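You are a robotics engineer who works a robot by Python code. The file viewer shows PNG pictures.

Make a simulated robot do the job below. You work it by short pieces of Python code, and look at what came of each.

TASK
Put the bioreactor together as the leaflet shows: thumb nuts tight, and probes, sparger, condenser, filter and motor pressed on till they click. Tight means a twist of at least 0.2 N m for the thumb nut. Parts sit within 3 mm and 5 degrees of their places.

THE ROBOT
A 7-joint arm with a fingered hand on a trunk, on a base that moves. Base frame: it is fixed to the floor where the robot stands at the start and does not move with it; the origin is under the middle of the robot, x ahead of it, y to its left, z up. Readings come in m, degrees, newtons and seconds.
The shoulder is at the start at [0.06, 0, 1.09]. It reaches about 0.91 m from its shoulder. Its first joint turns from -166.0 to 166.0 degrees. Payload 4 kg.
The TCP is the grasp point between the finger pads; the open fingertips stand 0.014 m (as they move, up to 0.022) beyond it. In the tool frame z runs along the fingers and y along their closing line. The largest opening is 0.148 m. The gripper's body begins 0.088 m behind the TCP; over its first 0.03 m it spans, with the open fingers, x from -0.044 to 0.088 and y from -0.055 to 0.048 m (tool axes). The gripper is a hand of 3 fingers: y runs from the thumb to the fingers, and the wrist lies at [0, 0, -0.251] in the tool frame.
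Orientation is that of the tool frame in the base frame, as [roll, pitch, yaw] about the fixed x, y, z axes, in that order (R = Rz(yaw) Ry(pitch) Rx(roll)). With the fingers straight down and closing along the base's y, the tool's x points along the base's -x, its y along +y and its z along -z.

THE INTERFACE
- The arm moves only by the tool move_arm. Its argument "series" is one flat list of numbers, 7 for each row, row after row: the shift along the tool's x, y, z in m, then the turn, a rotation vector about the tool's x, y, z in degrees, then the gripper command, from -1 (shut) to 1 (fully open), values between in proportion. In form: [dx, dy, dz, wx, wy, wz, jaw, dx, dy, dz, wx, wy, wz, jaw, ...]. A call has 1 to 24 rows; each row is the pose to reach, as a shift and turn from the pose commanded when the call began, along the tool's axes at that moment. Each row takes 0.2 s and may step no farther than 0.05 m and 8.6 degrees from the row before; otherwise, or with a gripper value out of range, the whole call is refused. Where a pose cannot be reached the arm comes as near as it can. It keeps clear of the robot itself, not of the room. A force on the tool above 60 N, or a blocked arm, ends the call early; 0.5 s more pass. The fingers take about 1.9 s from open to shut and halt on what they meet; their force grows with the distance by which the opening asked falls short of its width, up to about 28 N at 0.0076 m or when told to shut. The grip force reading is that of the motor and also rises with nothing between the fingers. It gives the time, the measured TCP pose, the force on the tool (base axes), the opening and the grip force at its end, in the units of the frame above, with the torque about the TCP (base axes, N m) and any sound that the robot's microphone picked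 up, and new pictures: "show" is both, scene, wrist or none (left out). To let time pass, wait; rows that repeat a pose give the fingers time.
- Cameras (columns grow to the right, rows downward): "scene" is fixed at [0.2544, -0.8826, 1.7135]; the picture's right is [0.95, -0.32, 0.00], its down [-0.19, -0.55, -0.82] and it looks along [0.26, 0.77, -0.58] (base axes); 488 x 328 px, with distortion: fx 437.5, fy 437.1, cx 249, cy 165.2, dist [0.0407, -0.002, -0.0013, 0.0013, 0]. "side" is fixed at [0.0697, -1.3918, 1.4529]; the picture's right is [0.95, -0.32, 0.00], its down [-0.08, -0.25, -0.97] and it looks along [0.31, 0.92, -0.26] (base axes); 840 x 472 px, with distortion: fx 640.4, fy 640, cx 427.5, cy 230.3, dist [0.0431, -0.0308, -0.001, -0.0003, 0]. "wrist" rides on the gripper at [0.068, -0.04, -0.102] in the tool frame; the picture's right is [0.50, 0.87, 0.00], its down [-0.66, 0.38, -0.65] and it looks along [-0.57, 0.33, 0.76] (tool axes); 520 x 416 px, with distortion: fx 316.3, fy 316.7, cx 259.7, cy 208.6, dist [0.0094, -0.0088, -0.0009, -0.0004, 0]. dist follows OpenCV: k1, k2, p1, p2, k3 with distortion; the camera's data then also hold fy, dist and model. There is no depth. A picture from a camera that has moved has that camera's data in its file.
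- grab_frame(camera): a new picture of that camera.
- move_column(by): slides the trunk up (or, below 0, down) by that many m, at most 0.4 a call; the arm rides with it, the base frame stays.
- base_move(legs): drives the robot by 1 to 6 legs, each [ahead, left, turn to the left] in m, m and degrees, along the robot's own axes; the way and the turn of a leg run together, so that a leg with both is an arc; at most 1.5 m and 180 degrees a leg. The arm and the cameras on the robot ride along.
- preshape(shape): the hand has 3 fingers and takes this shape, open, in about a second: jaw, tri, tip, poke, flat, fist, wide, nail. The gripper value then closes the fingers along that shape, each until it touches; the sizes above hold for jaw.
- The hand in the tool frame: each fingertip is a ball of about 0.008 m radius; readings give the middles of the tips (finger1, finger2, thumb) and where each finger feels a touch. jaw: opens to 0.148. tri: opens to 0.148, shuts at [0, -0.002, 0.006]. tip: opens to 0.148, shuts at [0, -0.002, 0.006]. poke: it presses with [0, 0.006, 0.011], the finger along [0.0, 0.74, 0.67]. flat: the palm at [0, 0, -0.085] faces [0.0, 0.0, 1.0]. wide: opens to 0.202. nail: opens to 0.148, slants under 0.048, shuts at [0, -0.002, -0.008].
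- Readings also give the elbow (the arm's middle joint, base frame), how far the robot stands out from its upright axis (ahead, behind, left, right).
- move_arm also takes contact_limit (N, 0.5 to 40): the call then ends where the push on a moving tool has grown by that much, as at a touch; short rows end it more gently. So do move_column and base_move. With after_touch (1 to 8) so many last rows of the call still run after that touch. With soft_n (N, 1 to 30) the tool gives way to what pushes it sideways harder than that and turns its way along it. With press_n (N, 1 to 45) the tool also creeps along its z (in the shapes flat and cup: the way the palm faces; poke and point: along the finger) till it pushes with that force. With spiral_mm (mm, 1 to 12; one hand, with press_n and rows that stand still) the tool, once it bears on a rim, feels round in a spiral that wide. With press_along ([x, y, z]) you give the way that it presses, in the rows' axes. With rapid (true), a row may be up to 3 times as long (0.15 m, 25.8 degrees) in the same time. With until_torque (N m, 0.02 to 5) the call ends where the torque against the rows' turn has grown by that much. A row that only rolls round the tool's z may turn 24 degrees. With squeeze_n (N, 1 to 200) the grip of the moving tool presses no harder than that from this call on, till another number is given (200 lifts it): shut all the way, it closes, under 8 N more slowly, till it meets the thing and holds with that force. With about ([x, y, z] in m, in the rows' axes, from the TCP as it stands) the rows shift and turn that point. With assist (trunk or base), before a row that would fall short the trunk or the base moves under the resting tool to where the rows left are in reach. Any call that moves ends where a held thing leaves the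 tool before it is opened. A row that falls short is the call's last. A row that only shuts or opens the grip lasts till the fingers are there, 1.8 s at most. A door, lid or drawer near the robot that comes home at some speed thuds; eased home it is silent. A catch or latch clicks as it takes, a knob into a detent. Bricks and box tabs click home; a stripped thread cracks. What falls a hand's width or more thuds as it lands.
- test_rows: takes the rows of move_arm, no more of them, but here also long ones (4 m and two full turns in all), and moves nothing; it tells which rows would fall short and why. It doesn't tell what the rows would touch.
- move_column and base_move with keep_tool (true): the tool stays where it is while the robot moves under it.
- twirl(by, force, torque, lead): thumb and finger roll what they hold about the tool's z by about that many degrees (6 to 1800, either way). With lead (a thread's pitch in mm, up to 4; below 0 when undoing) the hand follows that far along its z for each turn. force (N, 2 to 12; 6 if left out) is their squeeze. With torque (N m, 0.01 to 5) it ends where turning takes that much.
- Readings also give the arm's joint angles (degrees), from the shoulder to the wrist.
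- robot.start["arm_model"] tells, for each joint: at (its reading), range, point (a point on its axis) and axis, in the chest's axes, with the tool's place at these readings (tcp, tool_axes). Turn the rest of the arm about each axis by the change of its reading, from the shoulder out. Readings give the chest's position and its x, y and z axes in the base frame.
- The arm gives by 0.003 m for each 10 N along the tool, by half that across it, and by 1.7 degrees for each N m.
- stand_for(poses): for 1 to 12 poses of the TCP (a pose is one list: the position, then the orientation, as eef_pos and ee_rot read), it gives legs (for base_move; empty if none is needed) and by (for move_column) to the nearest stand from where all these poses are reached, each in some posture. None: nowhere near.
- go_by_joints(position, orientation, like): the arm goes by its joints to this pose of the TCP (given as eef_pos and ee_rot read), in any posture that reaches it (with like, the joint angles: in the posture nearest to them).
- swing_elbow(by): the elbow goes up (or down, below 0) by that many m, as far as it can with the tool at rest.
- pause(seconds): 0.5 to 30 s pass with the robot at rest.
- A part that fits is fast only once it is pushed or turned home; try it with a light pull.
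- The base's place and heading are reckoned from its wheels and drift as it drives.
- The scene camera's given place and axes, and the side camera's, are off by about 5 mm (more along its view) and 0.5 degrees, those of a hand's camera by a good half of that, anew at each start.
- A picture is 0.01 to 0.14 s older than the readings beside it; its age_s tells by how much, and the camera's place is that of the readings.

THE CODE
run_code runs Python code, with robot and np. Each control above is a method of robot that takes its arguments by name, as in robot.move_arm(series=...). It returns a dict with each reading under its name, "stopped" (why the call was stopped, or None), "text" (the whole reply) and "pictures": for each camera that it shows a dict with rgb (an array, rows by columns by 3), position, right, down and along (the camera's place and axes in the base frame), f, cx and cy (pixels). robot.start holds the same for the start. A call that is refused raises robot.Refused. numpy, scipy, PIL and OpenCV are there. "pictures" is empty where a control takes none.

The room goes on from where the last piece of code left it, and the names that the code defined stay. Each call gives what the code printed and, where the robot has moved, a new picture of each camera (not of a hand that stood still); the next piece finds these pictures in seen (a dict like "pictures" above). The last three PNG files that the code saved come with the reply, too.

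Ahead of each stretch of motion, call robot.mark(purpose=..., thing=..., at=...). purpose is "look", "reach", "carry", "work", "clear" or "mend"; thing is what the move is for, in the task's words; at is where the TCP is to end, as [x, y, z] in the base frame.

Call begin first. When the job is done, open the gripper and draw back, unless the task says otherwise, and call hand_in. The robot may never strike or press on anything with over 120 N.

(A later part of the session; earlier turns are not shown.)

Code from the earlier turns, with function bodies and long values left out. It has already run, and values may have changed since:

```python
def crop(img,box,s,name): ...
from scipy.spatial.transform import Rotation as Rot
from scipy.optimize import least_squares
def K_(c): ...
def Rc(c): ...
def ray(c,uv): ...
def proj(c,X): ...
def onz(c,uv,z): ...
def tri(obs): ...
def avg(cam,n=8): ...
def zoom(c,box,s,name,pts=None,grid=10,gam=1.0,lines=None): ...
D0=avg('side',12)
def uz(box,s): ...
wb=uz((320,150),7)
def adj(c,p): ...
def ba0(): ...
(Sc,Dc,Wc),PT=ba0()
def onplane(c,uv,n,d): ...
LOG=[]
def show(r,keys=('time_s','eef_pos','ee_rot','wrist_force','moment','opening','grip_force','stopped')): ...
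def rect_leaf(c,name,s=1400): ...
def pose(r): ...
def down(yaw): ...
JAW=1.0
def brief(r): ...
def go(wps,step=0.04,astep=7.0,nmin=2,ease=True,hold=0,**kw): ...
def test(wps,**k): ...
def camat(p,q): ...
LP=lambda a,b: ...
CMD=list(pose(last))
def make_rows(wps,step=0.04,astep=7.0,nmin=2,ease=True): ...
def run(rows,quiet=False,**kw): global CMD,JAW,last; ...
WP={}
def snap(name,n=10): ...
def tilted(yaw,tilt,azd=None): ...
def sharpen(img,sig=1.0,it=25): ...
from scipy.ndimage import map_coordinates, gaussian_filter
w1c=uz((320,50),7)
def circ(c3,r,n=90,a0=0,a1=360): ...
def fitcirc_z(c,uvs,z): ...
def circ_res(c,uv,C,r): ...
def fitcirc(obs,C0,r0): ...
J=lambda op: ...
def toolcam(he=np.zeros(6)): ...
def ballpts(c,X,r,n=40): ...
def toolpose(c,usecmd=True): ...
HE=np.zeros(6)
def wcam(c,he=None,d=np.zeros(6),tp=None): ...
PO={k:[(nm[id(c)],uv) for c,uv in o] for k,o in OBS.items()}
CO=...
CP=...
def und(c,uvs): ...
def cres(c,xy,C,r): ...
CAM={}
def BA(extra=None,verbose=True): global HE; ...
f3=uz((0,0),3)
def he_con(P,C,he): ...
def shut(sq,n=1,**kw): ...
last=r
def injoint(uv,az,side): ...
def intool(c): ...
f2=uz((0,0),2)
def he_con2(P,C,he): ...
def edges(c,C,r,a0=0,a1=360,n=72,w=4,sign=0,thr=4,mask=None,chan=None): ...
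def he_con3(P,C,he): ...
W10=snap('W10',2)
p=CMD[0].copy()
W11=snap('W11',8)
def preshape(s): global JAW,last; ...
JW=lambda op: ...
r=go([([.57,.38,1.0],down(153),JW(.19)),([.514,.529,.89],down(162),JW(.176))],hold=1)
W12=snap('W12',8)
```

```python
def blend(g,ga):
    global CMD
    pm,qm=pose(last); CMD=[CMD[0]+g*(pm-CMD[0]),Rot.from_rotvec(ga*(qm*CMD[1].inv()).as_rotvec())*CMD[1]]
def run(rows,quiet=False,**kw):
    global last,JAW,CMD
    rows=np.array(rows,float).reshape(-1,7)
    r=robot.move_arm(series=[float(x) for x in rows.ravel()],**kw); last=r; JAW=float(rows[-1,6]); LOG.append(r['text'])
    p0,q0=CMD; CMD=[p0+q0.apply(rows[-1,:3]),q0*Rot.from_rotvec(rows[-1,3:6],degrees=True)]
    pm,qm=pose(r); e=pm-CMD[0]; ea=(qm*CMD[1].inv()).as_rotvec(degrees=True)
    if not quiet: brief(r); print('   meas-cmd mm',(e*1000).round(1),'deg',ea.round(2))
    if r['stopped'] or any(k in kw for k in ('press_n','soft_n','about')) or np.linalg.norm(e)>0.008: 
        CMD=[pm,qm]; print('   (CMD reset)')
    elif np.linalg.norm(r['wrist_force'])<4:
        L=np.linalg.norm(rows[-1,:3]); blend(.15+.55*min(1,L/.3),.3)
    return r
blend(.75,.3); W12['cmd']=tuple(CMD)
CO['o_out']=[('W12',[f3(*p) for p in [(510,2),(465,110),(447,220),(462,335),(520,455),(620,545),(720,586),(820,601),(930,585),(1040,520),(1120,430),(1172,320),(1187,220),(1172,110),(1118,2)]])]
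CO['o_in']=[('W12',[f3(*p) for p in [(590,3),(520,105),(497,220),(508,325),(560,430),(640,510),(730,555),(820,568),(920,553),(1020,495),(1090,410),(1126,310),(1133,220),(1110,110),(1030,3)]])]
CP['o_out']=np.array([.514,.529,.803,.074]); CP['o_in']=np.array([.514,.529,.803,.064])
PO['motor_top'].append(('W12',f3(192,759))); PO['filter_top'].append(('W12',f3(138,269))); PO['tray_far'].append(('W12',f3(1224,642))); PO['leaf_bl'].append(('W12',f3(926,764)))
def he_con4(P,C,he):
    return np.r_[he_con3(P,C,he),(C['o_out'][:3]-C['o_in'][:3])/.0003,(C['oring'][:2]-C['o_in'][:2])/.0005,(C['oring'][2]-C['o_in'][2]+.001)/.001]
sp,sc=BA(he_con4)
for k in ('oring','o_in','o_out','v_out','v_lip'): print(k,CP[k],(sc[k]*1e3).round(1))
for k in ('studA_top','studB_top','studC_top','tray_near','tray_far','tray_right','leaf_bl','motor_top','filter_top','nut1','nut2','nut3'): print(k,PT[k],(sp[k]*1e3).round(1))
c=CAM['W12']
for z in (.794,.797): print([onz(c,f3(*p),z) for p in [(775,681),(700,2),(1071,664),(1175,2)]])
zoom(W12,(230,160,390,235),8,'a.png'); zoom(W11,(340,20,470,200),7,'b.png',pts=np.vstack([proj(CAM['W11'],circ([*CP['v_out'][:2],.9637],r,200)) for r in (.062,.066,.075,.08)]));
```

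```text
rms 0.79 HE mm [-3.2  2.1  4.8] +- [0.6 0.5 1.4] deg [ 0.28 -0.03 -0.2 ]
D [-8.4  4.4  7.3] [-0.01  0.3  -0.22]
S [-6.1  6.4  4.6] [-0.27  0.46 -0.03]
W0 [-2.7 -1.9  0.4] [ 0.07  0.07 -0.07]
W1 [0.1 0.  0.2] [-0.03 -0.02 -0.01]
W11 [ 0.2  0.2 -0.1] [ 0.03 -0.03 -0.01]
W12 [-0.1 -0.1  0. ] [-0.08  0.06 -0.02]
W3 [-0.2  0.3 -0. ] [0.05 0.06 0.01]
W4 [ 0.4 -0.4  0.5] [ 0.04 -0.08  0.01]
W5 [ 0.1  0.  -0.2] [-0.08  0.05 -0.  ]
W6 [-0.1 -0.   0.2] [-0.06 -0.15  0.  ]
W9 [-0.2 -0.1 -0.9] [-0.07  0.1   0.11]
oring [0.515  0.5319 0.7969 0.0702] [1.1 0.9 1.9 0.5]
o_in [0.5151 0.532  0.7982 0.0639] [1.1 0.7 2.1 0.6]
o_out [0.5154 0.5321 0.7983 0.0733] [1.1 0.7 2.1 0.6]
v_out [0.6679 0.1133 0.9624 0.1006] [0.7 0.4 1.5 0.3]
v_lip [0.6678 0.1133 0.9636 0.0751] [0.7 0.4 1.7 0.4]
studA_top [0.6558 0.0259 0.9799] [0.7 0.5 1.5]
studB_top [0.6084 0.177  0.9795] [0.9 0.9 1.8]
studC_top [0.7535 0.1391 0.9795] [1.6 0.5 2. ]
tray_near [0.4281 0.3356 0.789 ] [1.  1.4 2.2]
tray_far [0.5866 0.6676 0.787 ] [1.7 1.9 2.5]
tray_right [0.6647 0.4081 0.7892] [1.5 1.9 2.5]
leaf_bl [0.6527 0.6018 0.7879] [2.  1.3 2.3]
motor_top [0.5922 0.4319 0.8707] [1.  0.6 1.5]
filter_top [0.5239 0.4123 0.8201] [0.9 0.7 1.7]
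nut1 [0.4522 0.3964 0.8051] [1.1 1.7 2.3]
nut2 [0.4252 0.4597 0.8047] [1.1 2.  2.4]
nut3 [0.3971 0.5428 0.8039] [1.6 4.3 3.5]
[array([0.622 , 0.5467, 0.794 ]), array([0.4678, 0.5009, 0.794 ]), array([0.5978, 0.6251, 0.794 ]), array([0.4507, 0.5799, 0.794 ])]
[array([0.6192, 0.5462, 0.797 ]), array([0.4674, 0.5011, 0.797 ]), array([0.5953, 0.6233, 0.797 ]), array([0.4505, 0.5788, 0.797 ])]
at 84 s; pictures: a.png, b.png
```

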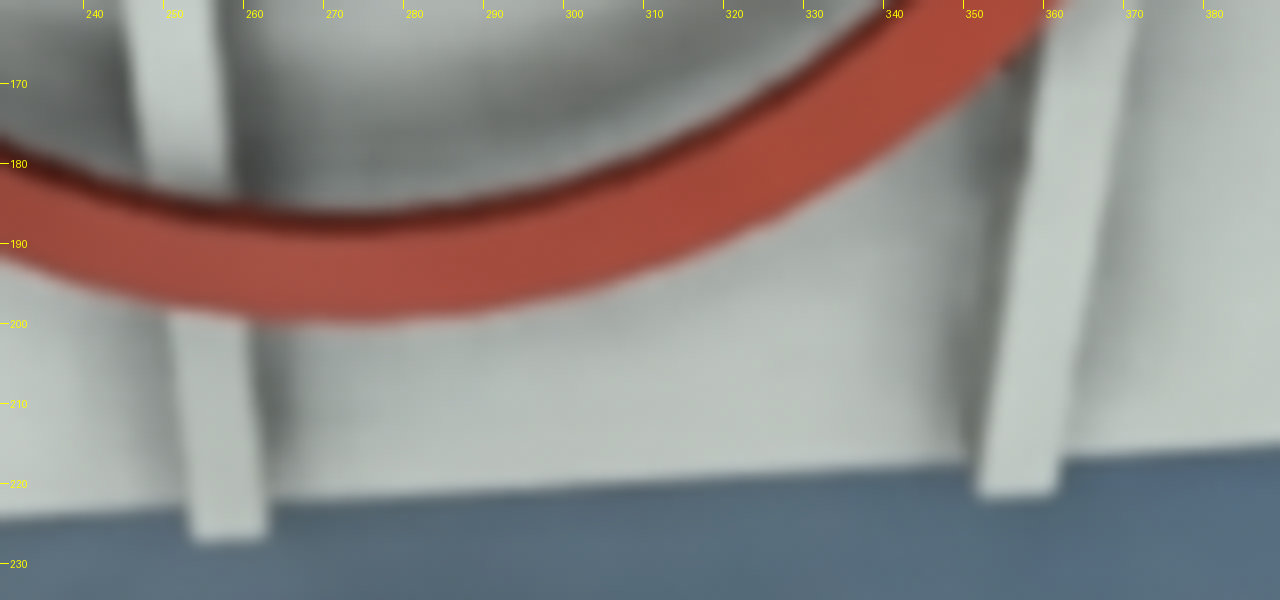

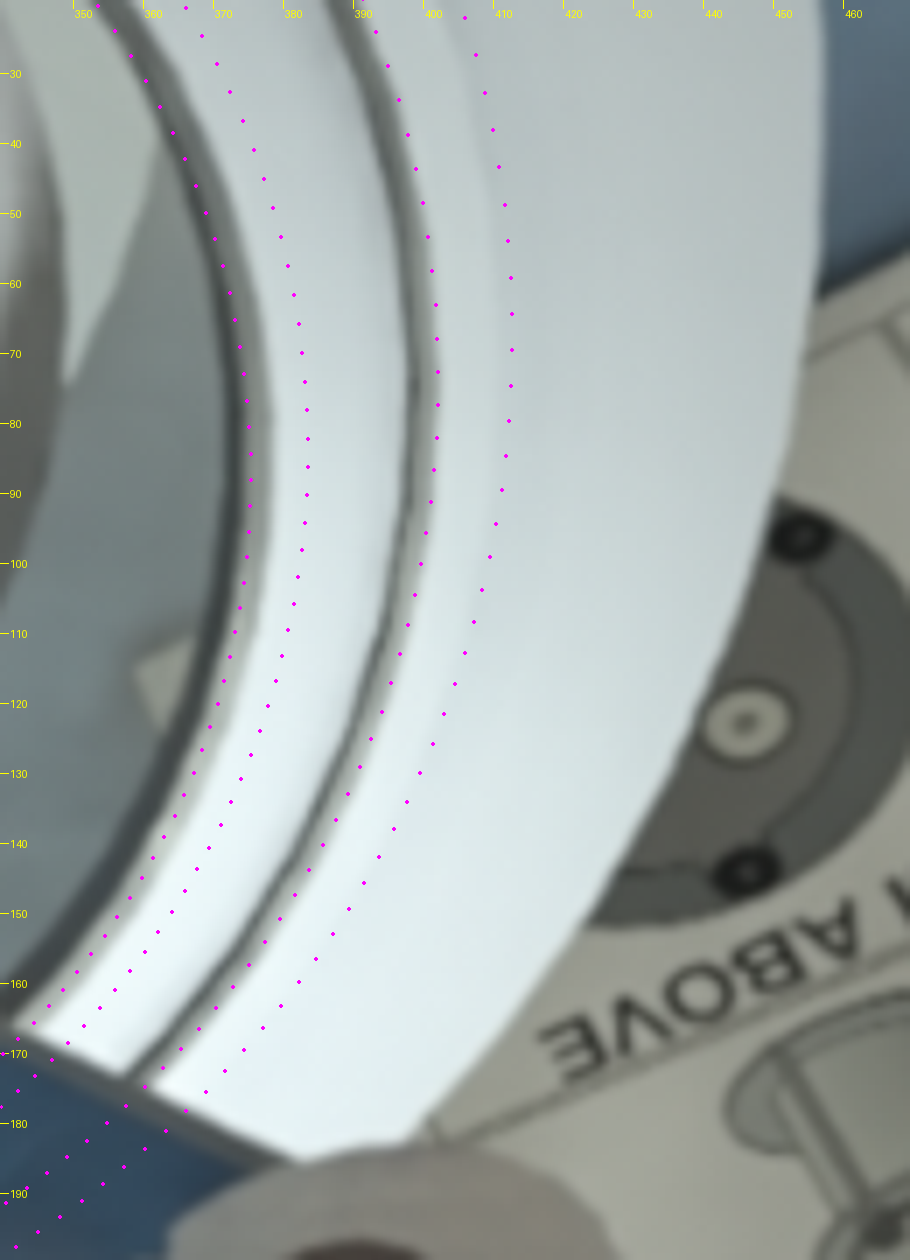

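```python
robot.mark(purpose='reach',thing='O-ring',at=[.5153,.532,.803])
r=go([([.5153,.532,.85],down(142),JW(.160)),([.5153,.532,.815],down(138),JW(.160))],step=.02,astep=6,hold=1); print(r['fingertips'])
W13=snap('W13',6); zoom(W13,(0,0,520,416),2,'a.png',grid=20,pts=np.vstack([proj(wcam(W13),circ(CP[k][:3],CP[k][3],120)) for k in ('o_in','o_out')]));
```

```text
time_s: 85.3 | eef_pos: [0.5149, 0.5337, 0.8138] | ee_rot: [179.8, 0.1, 138.2] | wrist_force: [0.3, 0.5, 0.4] | moment: [0.01, 0.01, 0.0] | opening: 0.1543 | grip_force: 0.1 | joint angles: [-46.2, 65.8, 15.8, 67.3, -19.4, 49.2, 34.5] | joints allow a turn about the tool's z of: [170.0, -230.0]
   meas-cmd mm [-0.4  1.7 -1.2] deg [ 0.08 -0.21  0.2 ]
[[0.0743, 0.0427, 0.0022], [-0.0739, 0.0423, 0.0028], [-0.0004, -0.0877, 0.0034]]
at 85 s; pictures: scene, wrist, side, a.png
```

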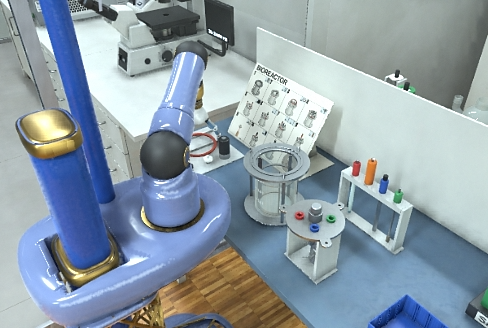

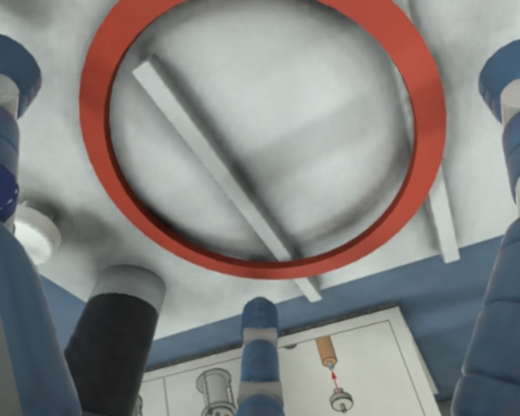

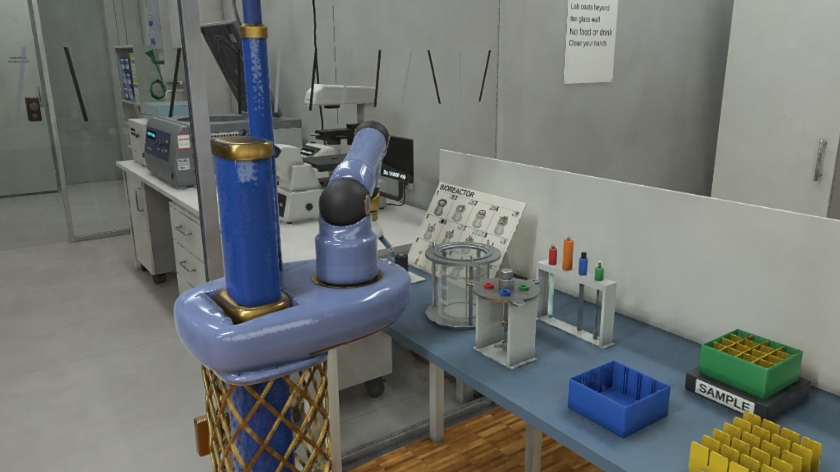

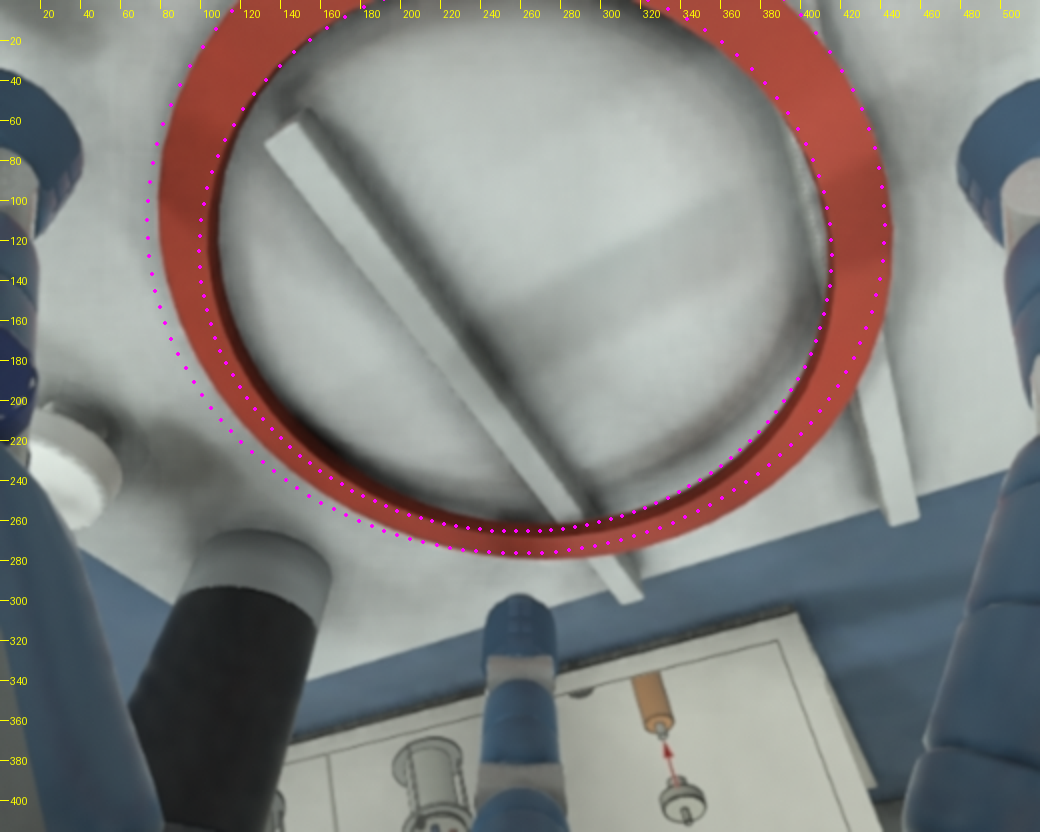

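```python
def redness(c): 
    o=dict(c); im=c['rgb'].astype(float); g=np.clip((im[...,0]-im[...,1])*3,0,255); o['rgb']=np.dstack([g]*3); return o
def fit_tilted(obs,x0,prior=None):
    # x: cx,cy,cz,sx,sy,r_k ; plane z=cz+sx*dx+sy*dy
    def res(x):
        n=np.array([-x[3],-x[4],1.]); n/=np.linalg.norm(n); r=[]
        for c,uv,k in obs:
            xy=und(c,uv); d=np.c_[xy,np.ones(len(xy))]@Rc(c); o=c['position']; t=((x[:3]-o)@n)/(d@n); X=o+d*t[:,None]
            r.append((np.linalg.norm(X-x[:3],axis=1)-x[5+k])/t*316)
        if prior: r.append(prior(x))
        return np.concatenate(r)
    s=least_squares(res,x0,x_scale=.002,loss='soft_l1',f_scale=.5); return s.x,np.sqrt(np.mean(s.fun**2)),np.sqrt(np.diag(np.linalg.pinv(s.jac.T@s.jac)))*.5
c12,c13=wcam(W12),wcam(W13)
e12=edges(redness(c12),CP['o_out'][:3],.0733,n=120,w=6,sign=-1,thr=15); e13=edges(redness(c13),CP['o_out'][:3],.0733,n=120,w=9,sign=-1,thr=15)
c1=CAM['W1']; e1=edges(redness(c1),CP['o_out'][:3],.0735,n=60,w=3,sign=-1,thr=8)
e0=edges(redness(CAM['W0']),CP['o_out'][:3],.0735,n=60,w=3,sign=-1,thr=8)
x0=np.r_[CP['o_out'][:3],0,0,.0733]
for ob in ([(c12,e12,0),(c13,e13,0)],[(c13,e13,0)],[(c12,e12,0)]):
    print(fit_tilted(ob,x0,prior=lambda x:[(x[5]-.0733)/.002]))
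xo=fit_tilted([(c12,e12,0),(c13,e13,0)],x0)[0]
for a in (-12,108,228): print(a,xo[2]+.0733*(xo[3]*np.cos(np.radians(a))+xo[4]*np.sin(np.radians(a))))
print(W13['tp'][0],CMD[0])
zoom(W13,(0,0,520,416),2,'a.png',grid=20,pts=e13);zoom(D0,(335,250,405,290),14,'b.png');
```

```text
(array([0.514 , 0.5307, 0.7992, 0.0447, 0.095 , 0.0728]), np.float64(0.747345152171433), array([0.0001, 0.0001, 0.0002, 0.0025, 0.0018, 0.0001]))
(array([0.5148, 0.5309, 0.7987, 0.0388, 0.0921, 0.0733]), np.float64(0.18377097013583452), array([0.001 , 0.0002, 0.0015, 0.0018, 0.0014, 0.001 ]))
(array([0.5146, 0.5304, 0.7972, 0.0409, 0.0921, 0.0733]), np.float64(0.15980514524817063), array([0.001 , 0.0003, 0.0026, 0.0057, 0.0045, 0.001 ]))
-12 0.80099662372182
108 0.8048571641463436
228 0.79188025367889
[0.5151 0.5336 0.814 ] [0.5152 0.5325 0.8147]
at 85 s; pictures: a.png, b.png
```

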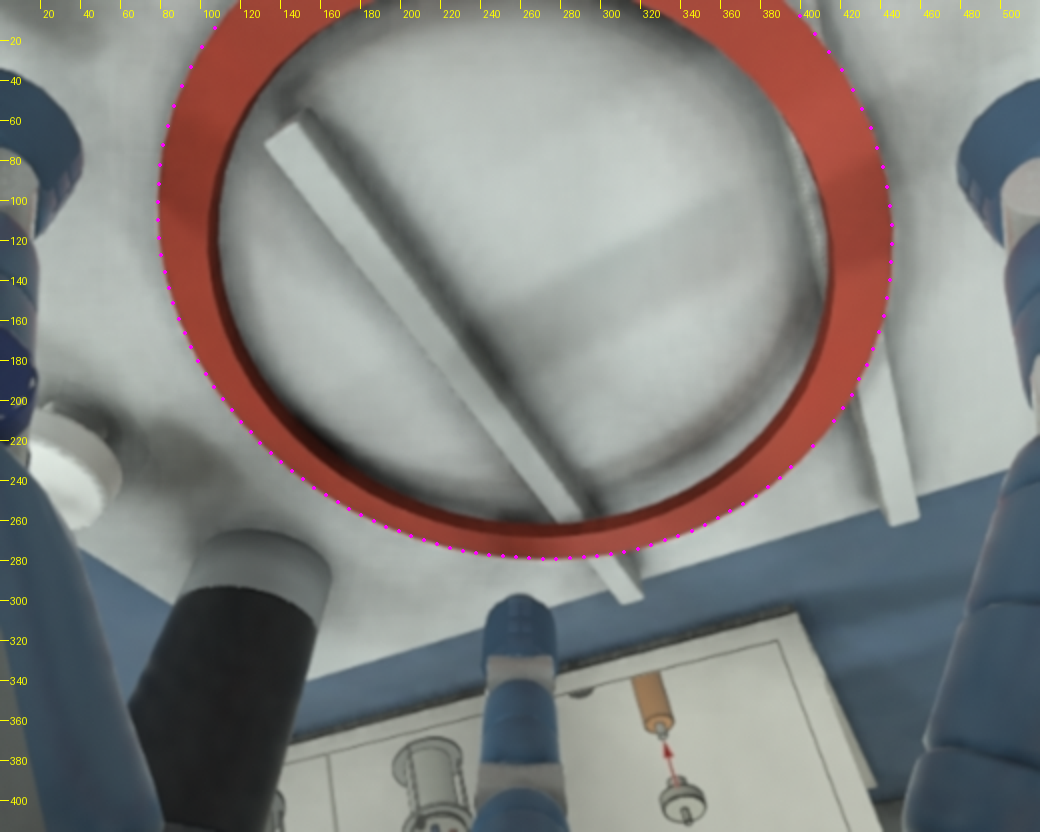

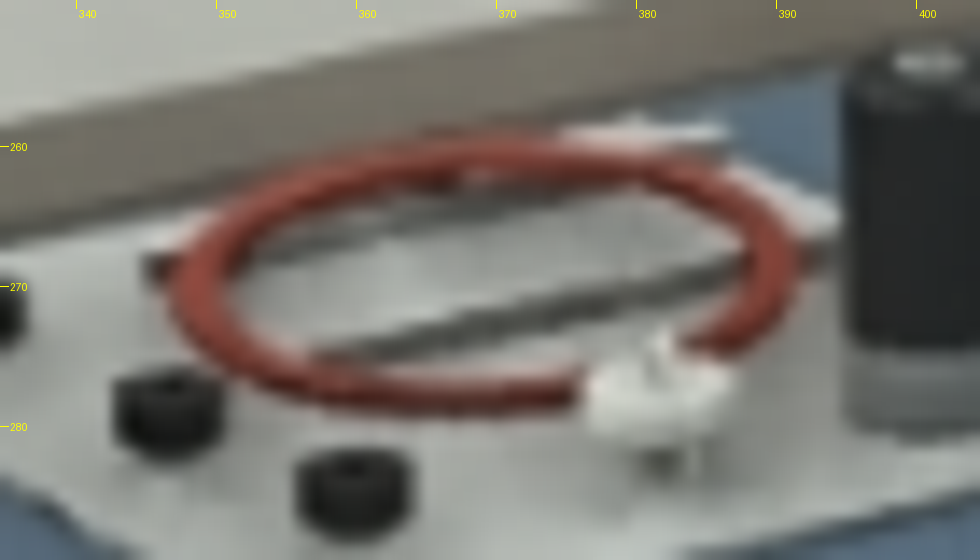

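```python
def align(n,yaw):
    n=np.array(n,float)/np.linalg.norm(n); ax=np.cross([0,0,1],n); s=np.linalg.norm(ax)
    return (Rot.from_rotvec(ax/s*np.arcsin(s)) if s>1e-9 else Rot.identity())*down(yaw)
n=np.array([-.040,-.092,1]); n/=np.linalg.norm(n); Co=np.array([.5148,.5306,.7985]); qo=align(n,98)
go([(Co+n*.0175,align(n*[.6,.6,1],115),JW(.158)),(Co+n*.012,qo,JW(.158))],step=.02,astep=7)
r=go([(Co-n*.004,qo,None)],step=.002,ease=False,contact_limit=2); print(r['fingertips'], (pose(r)[0]-Co)@n)
W14=snap('W14',4)
```

```text
time_s: 87.1 | eef_pos: [0.5143, 0.5296, 0.8095] | ee_rot: [177.1, -5.0, 98.2] | wrist_force: [0.4, -0.1, 0.3] | moment: [0.0, 0.01, 0.01] | opening: 0.159 | grip_force: 0.1 | joint angles: [-51.3, 61.4, 5.8, 76.4, -9.1, 36.9, 69.7] | joints allow a turn about the tool's z of: [140.0, -270.0]
   meas-cmd mm [-0.   0.1 -0.9] deg [0.1  0.12 0.08]
time_s: 89.0 | eef_pos: [0.5145, 0.5317, 0.7998] | ee_rot: [177.1, -4.8, 98.3] | wrist_force: [-0.5, 0.8, 1.7] | moment: [-0.03, 0.04, 0.05] | opening: 0.1587 | grip_force: 0.1 | touch: [-, [-0.0769, 0.0439, 0.0098], [-0.0006, -0.0887, 0.0094]] | joint angles: [-51.4, 62.8, 5.7, 75.4, -9.1, 36.6, 69.5] | joints allow a turn about the tool's z of: [140.0, -270.0] | stopped in row 7: the force on the tool changed by as much as was asked; the commanded pose now lies on the row's line, as far along as the tool got
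   meas-cmd mm [-0.5  0.7  5.3] deg [-0.1   0.09  0.18]
   (CMD reset)
[[0.0767, 0.0436, 0.0026], [-0.0757, 0.0444, 0.0027], [-0.0004, -0.0877, 0.0034]] 0.0012047528601232397
at 89 s; pictures: scene, wrist, side
```

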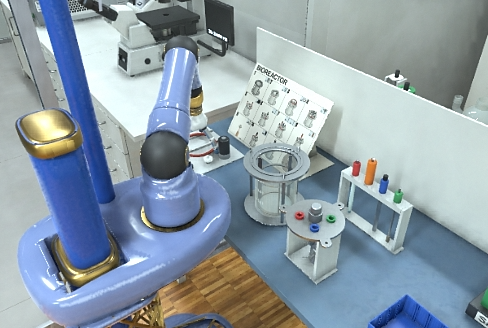

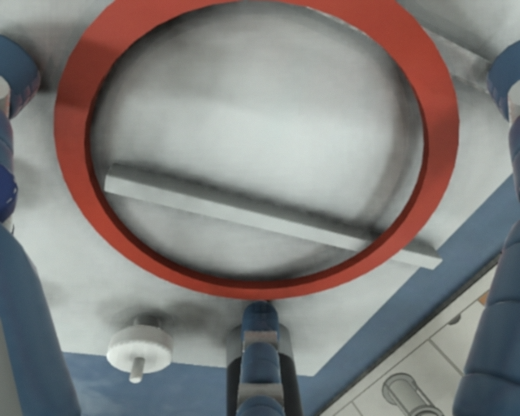

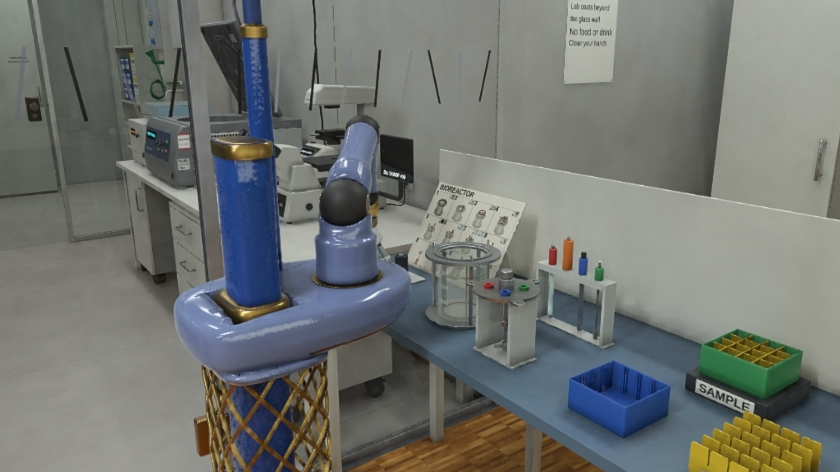

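```python
r=run([[0,0,-.001,0,0,0,JW(.153)],[0,0,-.0022,0,0,0,-1],[0,0,-.0022,0,0,0,-1]],squeeze_n=6); print(r['fingertips'])
W15=snap('W15',2)
```

```text
time_s: 89.9 | eef_pos: [0.5146, 0.5325, 0.8035] | ee_rot: [177.1, -4.8, 98.3] | wrist_force: [0.8, -1.2, 3.1] | moment: [-0.12, 0.01, -0.01] | opening: 0.1456 | grip_force: 5.8 | touch: [[0.06, 0.0345, 0.0072], [-0.0657, 0.0375, 0.0088], [-0.0002, -0.0736, 0.0074]] | joint angles: [-51.4, 62.4, 5.7, 75.5, -9.1, 36.9, 69.6] | joints allow a turn about the tool's z of: [140.0, -270.0]
   meas-cmd mm [0.2 1.  1.5] deg [-0. -0.  0.]
[[0.0667, 0.038, 0.0076], [-0.0671, 0.0385, 0.0077], [-0.0006, -0.0793, 0.0066]]
at 90 s; pictures: scene, wrist, side
```

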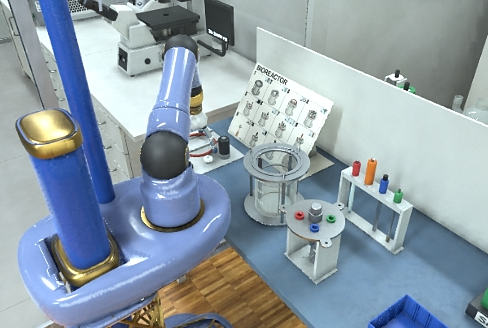

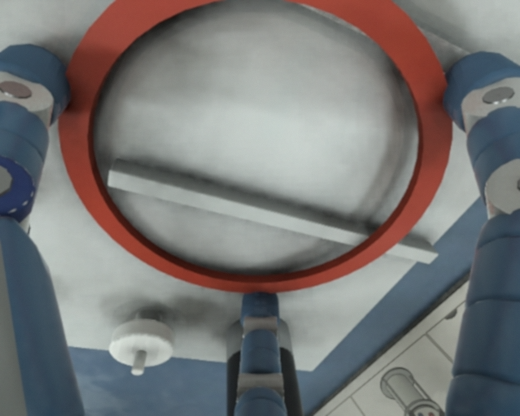

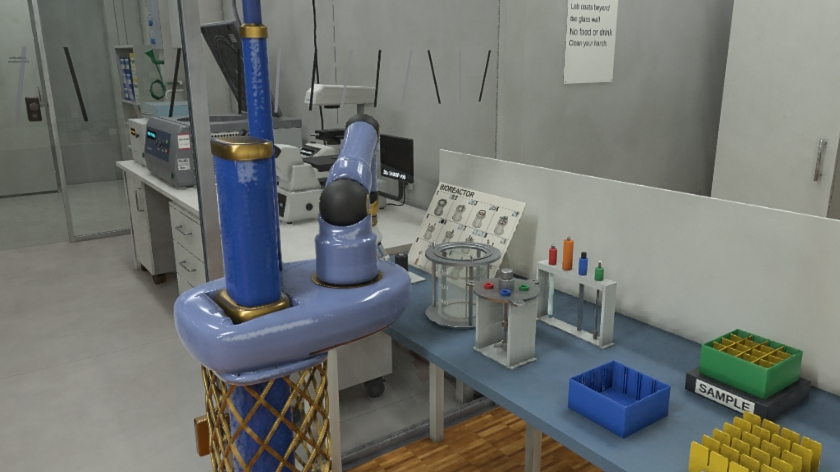

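```python
robot.mark(purpose='carry',thing='O-ring',at=[.668,.1133,.973])
p=CMD[0].copy()
r=go([(p+n*.01,qo,None),(p+[0,0,.04],down(99),None)],step=.012); print(r['fingertips'])
W16=snap('W16',4)
tc=toolcam(HE); tcw=dict(W16); tcw.update({k:tc[k] for k in ('position','right','down','along')})
def fit_held(c,C,r,key=redness,sign=-1,w=10,rs=.0005,thr=15,**k):
    t=dict(c); tc=toolcam(HE); t.update({k_:tc[k_] for k_ in ('position','right','down','along')})
    e=edges(key(t),C,r,n=120,w=w,sign=sign,thr=thr,**k)
    out=fit_tilted([(t,e,0)],np.r_[C,0,0,r],prior=lambda x:[(x[5]-r)/rs*.5]); return out,e
out,e=fit_held(W16,[0,0,.005],.073); print(out)
zoom(W16,(0,0,520,416),2,'a.png',grid=20,pts=e);
```

```text
time_s: 91.2 | eef_pos: [0.5147, 0.5332, 0.831] | ee_rot: [178.0, -2.7, 98.6] | wrist_force: [-0.2, 0.3, 0.0] | moment: [-0.01, 0.0, 0.01] | opening: 0.1369 | grip_force: 6.6 | joint angles: [-51.1, 60.3, 6.3, 73.4, -8.5, 43.3, 68.6] | joints allow a turn about the tool's z of: [140.0, -270.0] | stopped in row 4: the held thing left the tool; the commanded pose is now the measured one
   meas-cmd mm [  0.3   1.5 -11.2] deg [ 2.97 -1.56 -0.45]
   (CMD reset)
[[0.0581, 0.0323, 0.0086], [-0.0577, 0.0328, 0.01], [0.0003, -0.0715, 0.0086]]
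(array([-0.0357, -0.0337,  0.0912, -0.0154,  0.008 ,  0.073 ]), np.float64(7.699390609490626e-10), array([0.0602, 0.0341, 0.0959, 0.0262, 0.0113, 0.0005]))
at 94 s; pictures: scene, wrist, side, a.png
```

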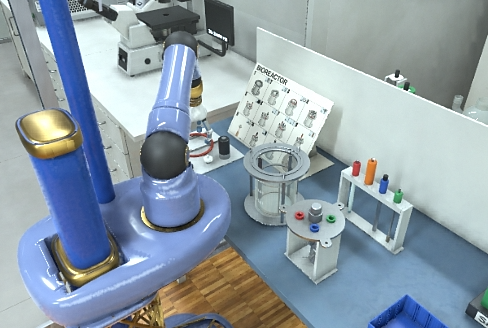

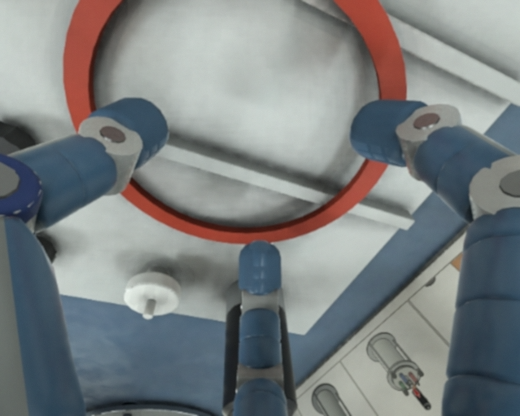

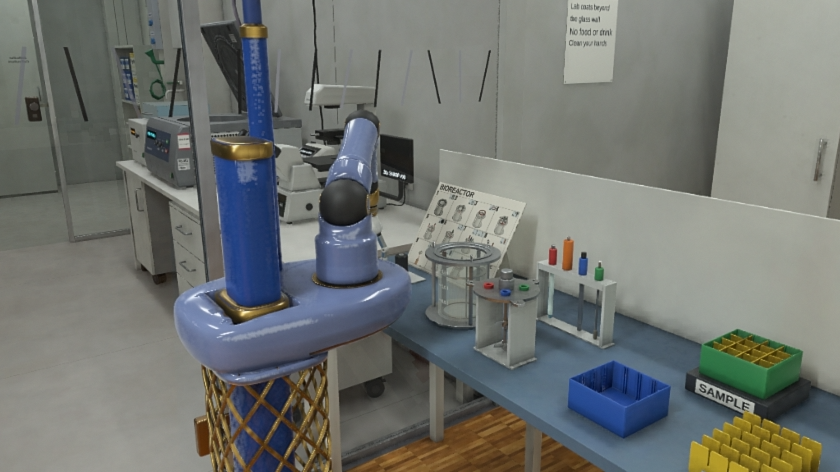

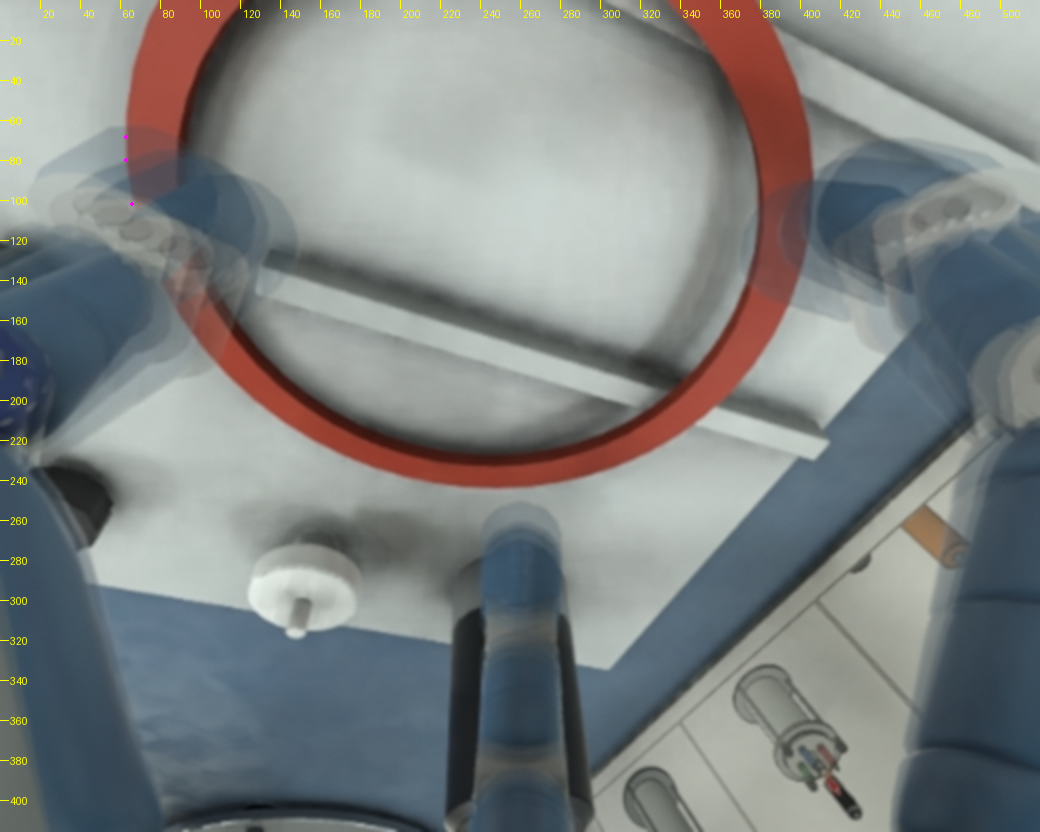

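```python
out,e=fit_held(W15,[0,0,.006],.0733,w=14); print('held',out)
out2,e2=fit_held(W14,[0,0,.001],.0733,w=14); print('before',out2)
tips=[[0.0667, 0.038, 0.0076], [-0.0671, 0.0385, 0.0077], [-0.0006, -0.0793, 0.0066]]
tc=toolcam(HE)
zoom(W15,(0,0,520,416),3,'a.png',grid=20,pts=np.vstack([e]+[ballpts(tc,t,.008) for t in tips]));
rr=robot.grab_frame(camera='wrist')['pictures']['wrist']; rr['meas']=pose(last); rr['cmd']=None; W17=WP['W17']=rr
c17=wcam(W17)
zoom(W17,(0,0,520,416),2,'b.png',grid=20,pts=proj(c17,circ([.5148,.5306,.7985],.0733)));
```

```text
held (array([-0.0023, -0.0014,  0.005 , -0.0027,  0.0011,  0.0733]), np.float64(1.4069702243635998), array([0.0005, 0.0003, 0.0007, 0.0015, 0.0013, 0.0005]))
before (array([-0.0021, -0.0011,  0.001 , -0.0023, -0.0014,  0.0733]), np.float64(0.290827487151721), array([0.0005, 0.0003, 0.0007, 0.0014, 0.0012, 0.0005]))
at 96 s; pictures: a.png, b.png
```

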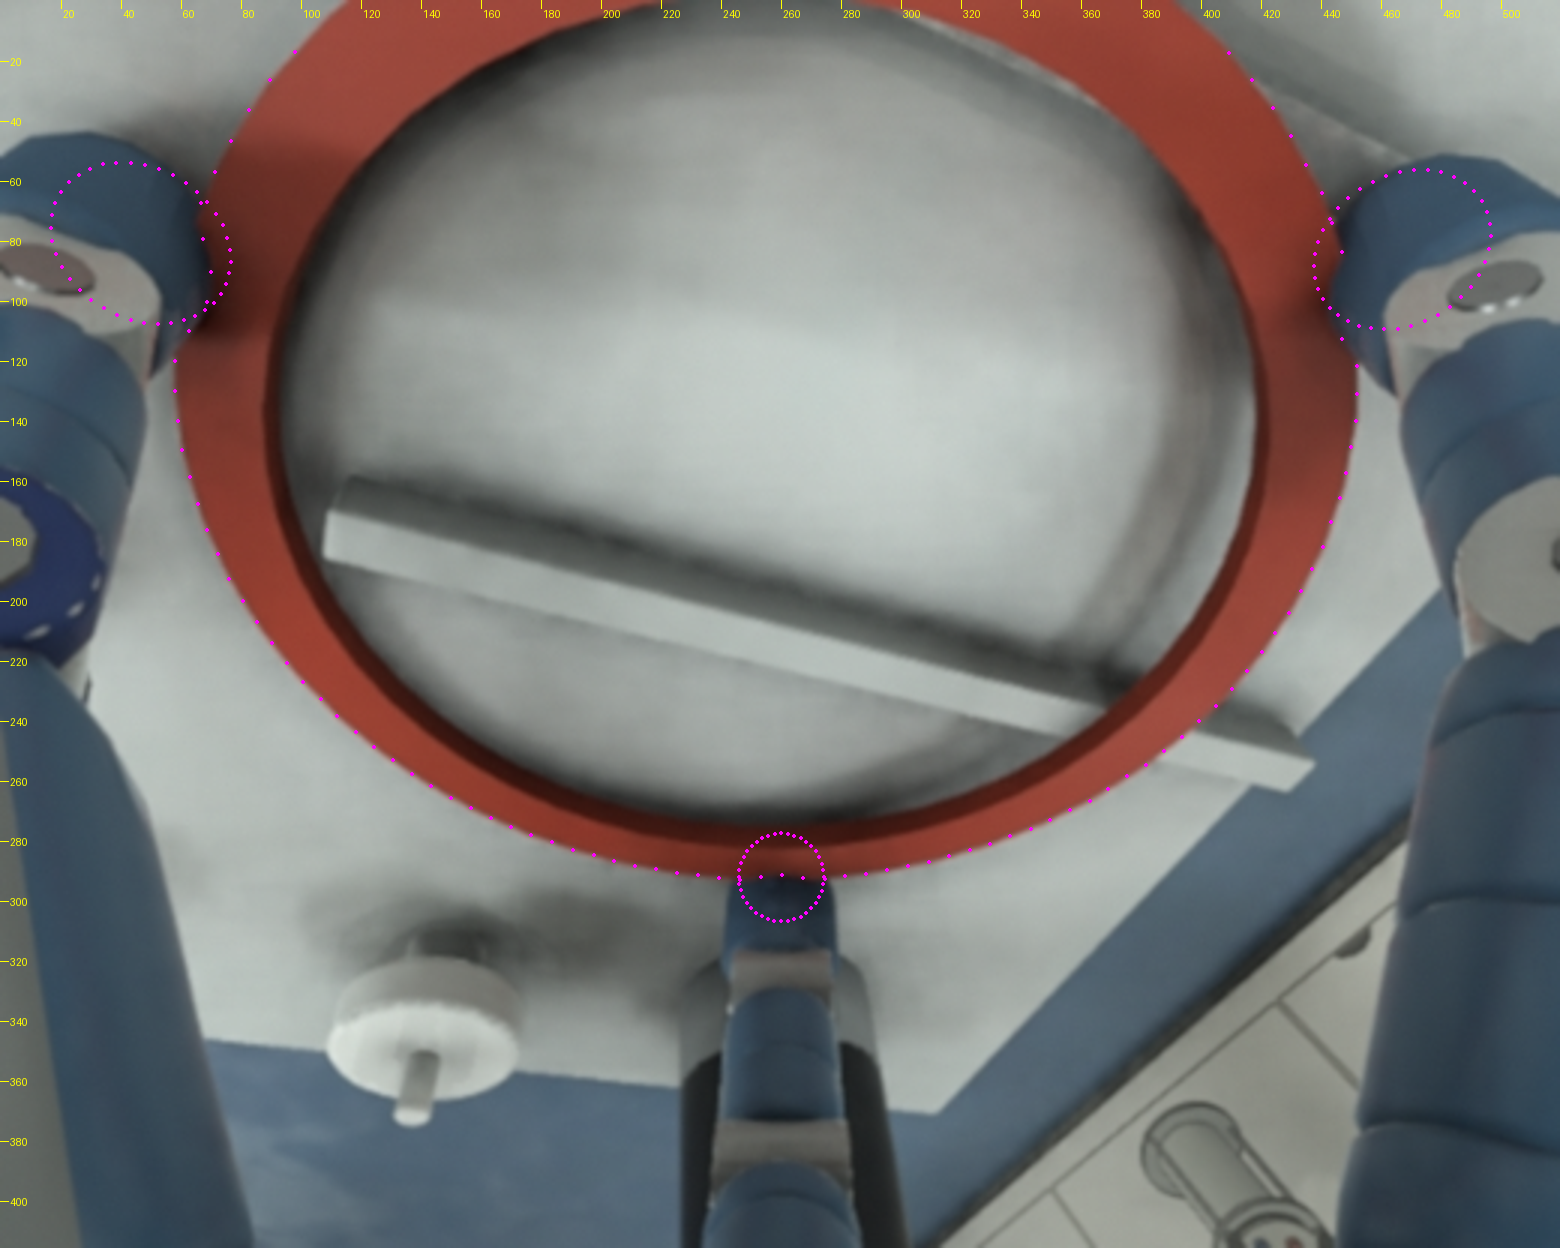

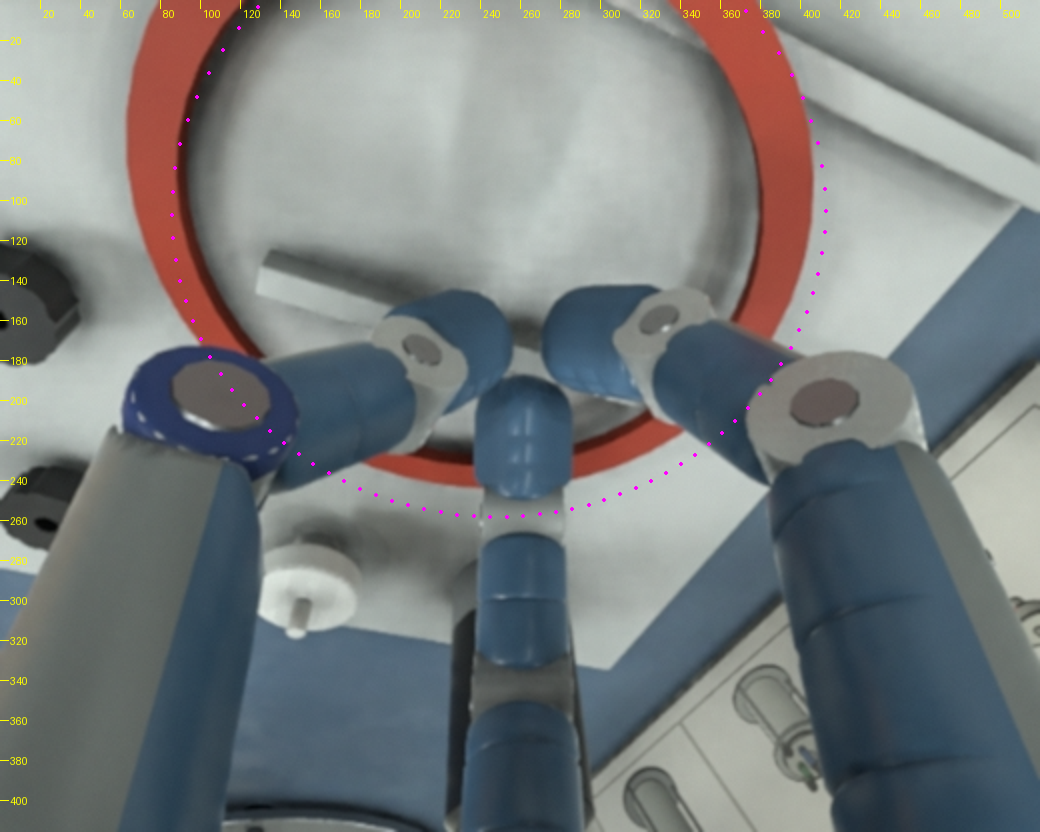

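```python
c16=wcam(W16)
ro17=[f2(*p) for p in [(156,2),(135,70),(127,140),(135,210),(162,285),(200,340),(370,462),(430,481),(560,482),(620,462),(785,325),(806,260),(812,190),(803,110),(760,15)]]
x,rm,sd=fit_tilted([(c17,ro17,0)],np.r_[.51,.53,.798,.04,.09,.0733],prior=lambda x:[(x[5]-.0733)/.0002]); print(x,rm)
def tcirc(x,r,n=120):
    nn=np.array([-x[3],-x[4],1.]); nn/=np.linalg.norm(nn); a=np.cross([0,1,0],nn); a/=np.linalg.norm(a); b=np.cross(nn,a); t=np.linspace(0,2*np.pi,n,endpoint=False)
    return x[:3]+r*(np.outer(np.cos(t),a)+np.outer(np.sin(t),b))
def edges_curve(c,X,w=4,sign=0,thr=4,mask=None):
    g=gaussian_filter(c['rgb'].astype(float).mean(2),.5); A=proj(c,X); T=np.roll(A,-1,0)-np.roll(A,1,0)
    N=np.c_[T[:,1],-T[:,0]]; N/=np.linalg.norm(N,axis=1)[:,None]; N*=np.sign(((A-A.mean(0))*N).sum(1))[:,None]
    s=np.arange(-w,w+.01,.25); out=[]
    for a,nn in zip(A,N):
        P=a+s[:,None]*nn
        if P.min()<1 or P[:,0].max()>g.shape[1]-2 or P[:,1].max()>g.shape[0]-2 or (mask and not mask(a)): continue
        v=map_coordinates(g,P[:,::-1].T,order=3); d=np.gradient(v,.25); d=np.abs(d) if sign==0 else d*sign; i=np.argmax(d)
        if d[i]<thr or i in (0,len(d)-1): continue
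        out.append(a+(s[i]+.125*(d[i-1]-d[i+1])/(d[i-1]-2*d[i]+d[i+1]))*nn)
    return np.array(out)
e=edges_curve(redness(c16),tcirc(x,.0733),w=3,sign=-1,thr=25)
x,rm,sd=fit_tilted([(c17,e,0)],x,prior=lambda x:[(x[5]-.0733)/.0002]); print(x,rm,sd,'tilt',np.degrees(np.hypot(x[3],x[4])),'up az',np.degrees(np.arctan2(x[4],x[3]))); XO=x
c14=wcam(W14); c13=wcam(W13)
print('rail1 near',tri([(c13,f2(283,132)),(c17,f2(260,280)),(wcam(W15),f3(326,536))]))
print('rail1 far',tri([(c12,f3(775,681)),(c13,f2(632,601)),(c17,f2(822,450)),(wcam(W15),f3(1301,777))]))
print('rail2 far',tri([(c12,f3(1071,664)),(c13,f2(904,521))]))
print('rail2 near',onz(CAM['W1'],w1c(1084,806),.797),onz(CAM['W0'],wb(950,505),.797))
print('tray corner',tri([(c17,f2(611,669)),(wcam(W15),f3(937,1113)),(CAM['W1'],w1c(108,865))]))
print(last['eef_pos'],last['ee_rot'])
```

```text
[0.5032 0.5314 0.7989 0.0379 0.1357 0.0733] 0.8929687811905221
[0.5029 0.5324 0.7983 0.0387 0.1018 0.0733] 0.18170805950452013 [0.0001 0.0001 0.0002 0.0025 0.0022 0.0001] tilt 6.2431723992665 up az 69.18038898298256
rail1 near (array([0.4661, 0.5026, 0.7994]), [[0.3, 0.5], [-1.3, 0.4], [1.1, -0.7]])
rail1 far (array([0.6215, 0.5473, 0.7952]), [[0.6, 0.3], [-0.5, -1.3], [-0.3, 1.3], [0.6, -0.2]])
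rail2 far (array([0.5958, 0.6241, 0.7971]), [[0.5, 0.2], [-0.8, -0.1]])
rail2 near [0.4443 0.5765 0.797 ] [0.4446 0.5741 0.797 ]
tray corner (array([0.6666, 0.41  , 0.7864]), [[-1.2, 0.0], [0.5, -0.4], [-0.1, 0.3]])
[0.5147, 0.5332, 0.831] [178.0, -2.7, 98.6]
at 96 s; pictures: none, as the robot has not moved
```

```python
robot.mark(purpose='mend',thing='O-ring',at=[.5025,.532,.804])
n=np.array([-XO[3],-XO[4],1]); n/=np.linalg.norm(n); Co=XO[:3].copy(); qo=align(n,103)
go([(Co+n*.034+[.004,0,0],align(n*[.8,.8,1],101),JW(.15)),(Co+n*.03,qo,JW(.160))],step=.02,hold=1)
r=go([(Co+n*.0058,qo,JW(.160))],step=.006); print(r['fingertips'], (pose(r)[0]-Co)@n)
W18=snap('W18',2); out,e=fit_held(W18,[0,0,.006],.0733,w=14); print(out)
```

```text
time_s: 98.1 | eef_pos: [0.5012, 0.5269, 0.8288] | ee_rot: [176.6, -5.3, 103.1] | wrist_force: [-0.1, -0.7, 0.0] | moment: [-0.03, -0.01, 0.02] | opening: 0.099 | grip_force: 0.0 | joint angles: [-51.6, 57.8, 6.8, 80.1, -10.0, 36.3, 66.7] | joints allow a turn about the tool's z of: [150.0, -270.0]
   meas-cmd mm [-0.5 -2.5  0.7] deg [ 0.12  0.1  -0.05]
time_s: 100.0 | eef_pos: [0.5023, 0.5309, 0.8048] | ee_rot: [176.6, -5.3, 103.1] | wrist_force: [0.4, -0.2, -0.5] | moment: [-0.02, 0.01, 0.03] | opening: 0.1585 | grip_force: 0.2 | joint angles: [-51.9, 61.3, 6.4, 78.0, -10.0, 35.0, 66.6] | joints allow a turn about the tool's z of: [150.0, -270.0]
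   meas-cmd mm [-0.3 -0.9  0.7] deg [ 0.12  0.1  -0.05]
[[0.0758, 0.0437, 0.002], [-0.076, 0.0436, 0.002], [-0.0001, -0.0892, 0.0021]] 0.006642318254104039
(array([ 0.0001, -0.    ,  0.0058,  0.0022, -0.0012,  0.0733]), np.float64(0.20192885033294272), array([0.0004, 0.0003, 0.0007, 0.0015, 0.0013, 0.0005]))
at 100 s; pictures: scene, wrist, side
```

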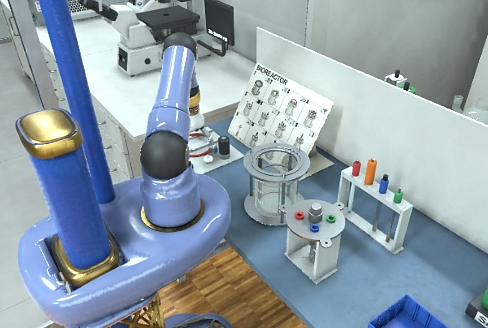

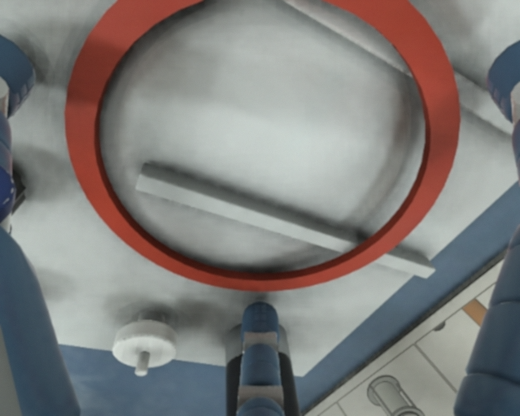

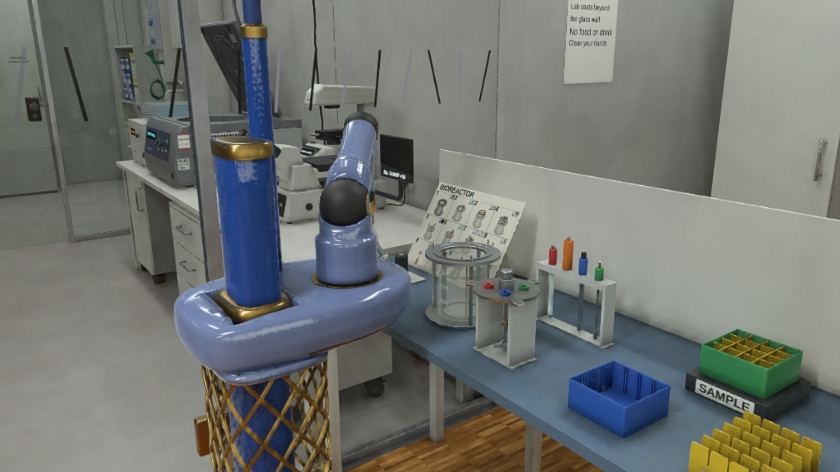

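```python
r=run([[0,0,.0005,0,0,0,JW(.152)],[0,0,.0005,0,0,0,-1],[0,0,.0005,0,0,0,-1]],squeeze_n=3); print(r['fingertips'])
r=robot.pause(seconds=.5); last=r; brief(r); print(r['fingertips'])
W19=snap('W19',1); out,e=fit_held(W19,[0,0,.006],.0733,w=8); print(out)
```

```text
time_s: 102.2 | eef_pos: [0.5025, 0.5312, 0.8044] | ee_rot: [176.6, -5.3, 103.1] | wrist_force: [-0.3, 0.0, 0.5] | mean force: [-0.19, 0.09, 0.07] | moment: [0.01, 0.02, -0.05] | opening: 0.1389 | grip_force: 2.2 | touch: [[0.0619, 0.0355, 0.0046], [-0.0609, 0.035, 0.0063], [0.0003, -0.0721, 0.0064]] | joint angles: [-51.9, 61.3, 6.4, 77.9, -10.0, 35.0, 66.6] | joints allow a turn about the tool's z of: [150.0, -270.0]
   meas-cmd mm [-0.1 -0.5  0.7] deg [ 0.08  0.07 -0.04]
[[0.0668, 0.0381, 0.0064], [-0.0671, 0.0382, 0.0056], [-0.0004, -0.0772, 0.0057]]
time_s: 102.7 | eef_pos: [0.5024, 0.5311, 0.8044] | ee_rot: [176.6, -5.3, 103.1] | wrist_force: [-0.1, 0.3, -0.2] | mean force: [0.05, -0.29, -0.1] | moment: [-0.02, 0.02, -0.03] | opening: 0.1382 | grip_force: 3.0 | touch: [[0.0615, 0.0358, 0.0049], [-0.0611, 0.0358, 0.0051], [0.0, -0.0725, 0.0066]] | joint angles: [-51.9, 61.3, 6.4, 77.9, -10.0, 35.0, 66.6]
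[[0.0668, 0.0381, 0.0064], [-0.0661, 0.038, 0.006], [-0.0004, -0.0772, 0.0057]]
(array([-0.0011, -0.0003,  0.0047,  0.0004, -0.0096,  0.0733]), np.float64(1.523174211667013), array([0.0005, 0.0003, 0.0007, 0.0015, 0.0013, 0.0005]))
at 103 s; pictures: scene, wrist, side
```

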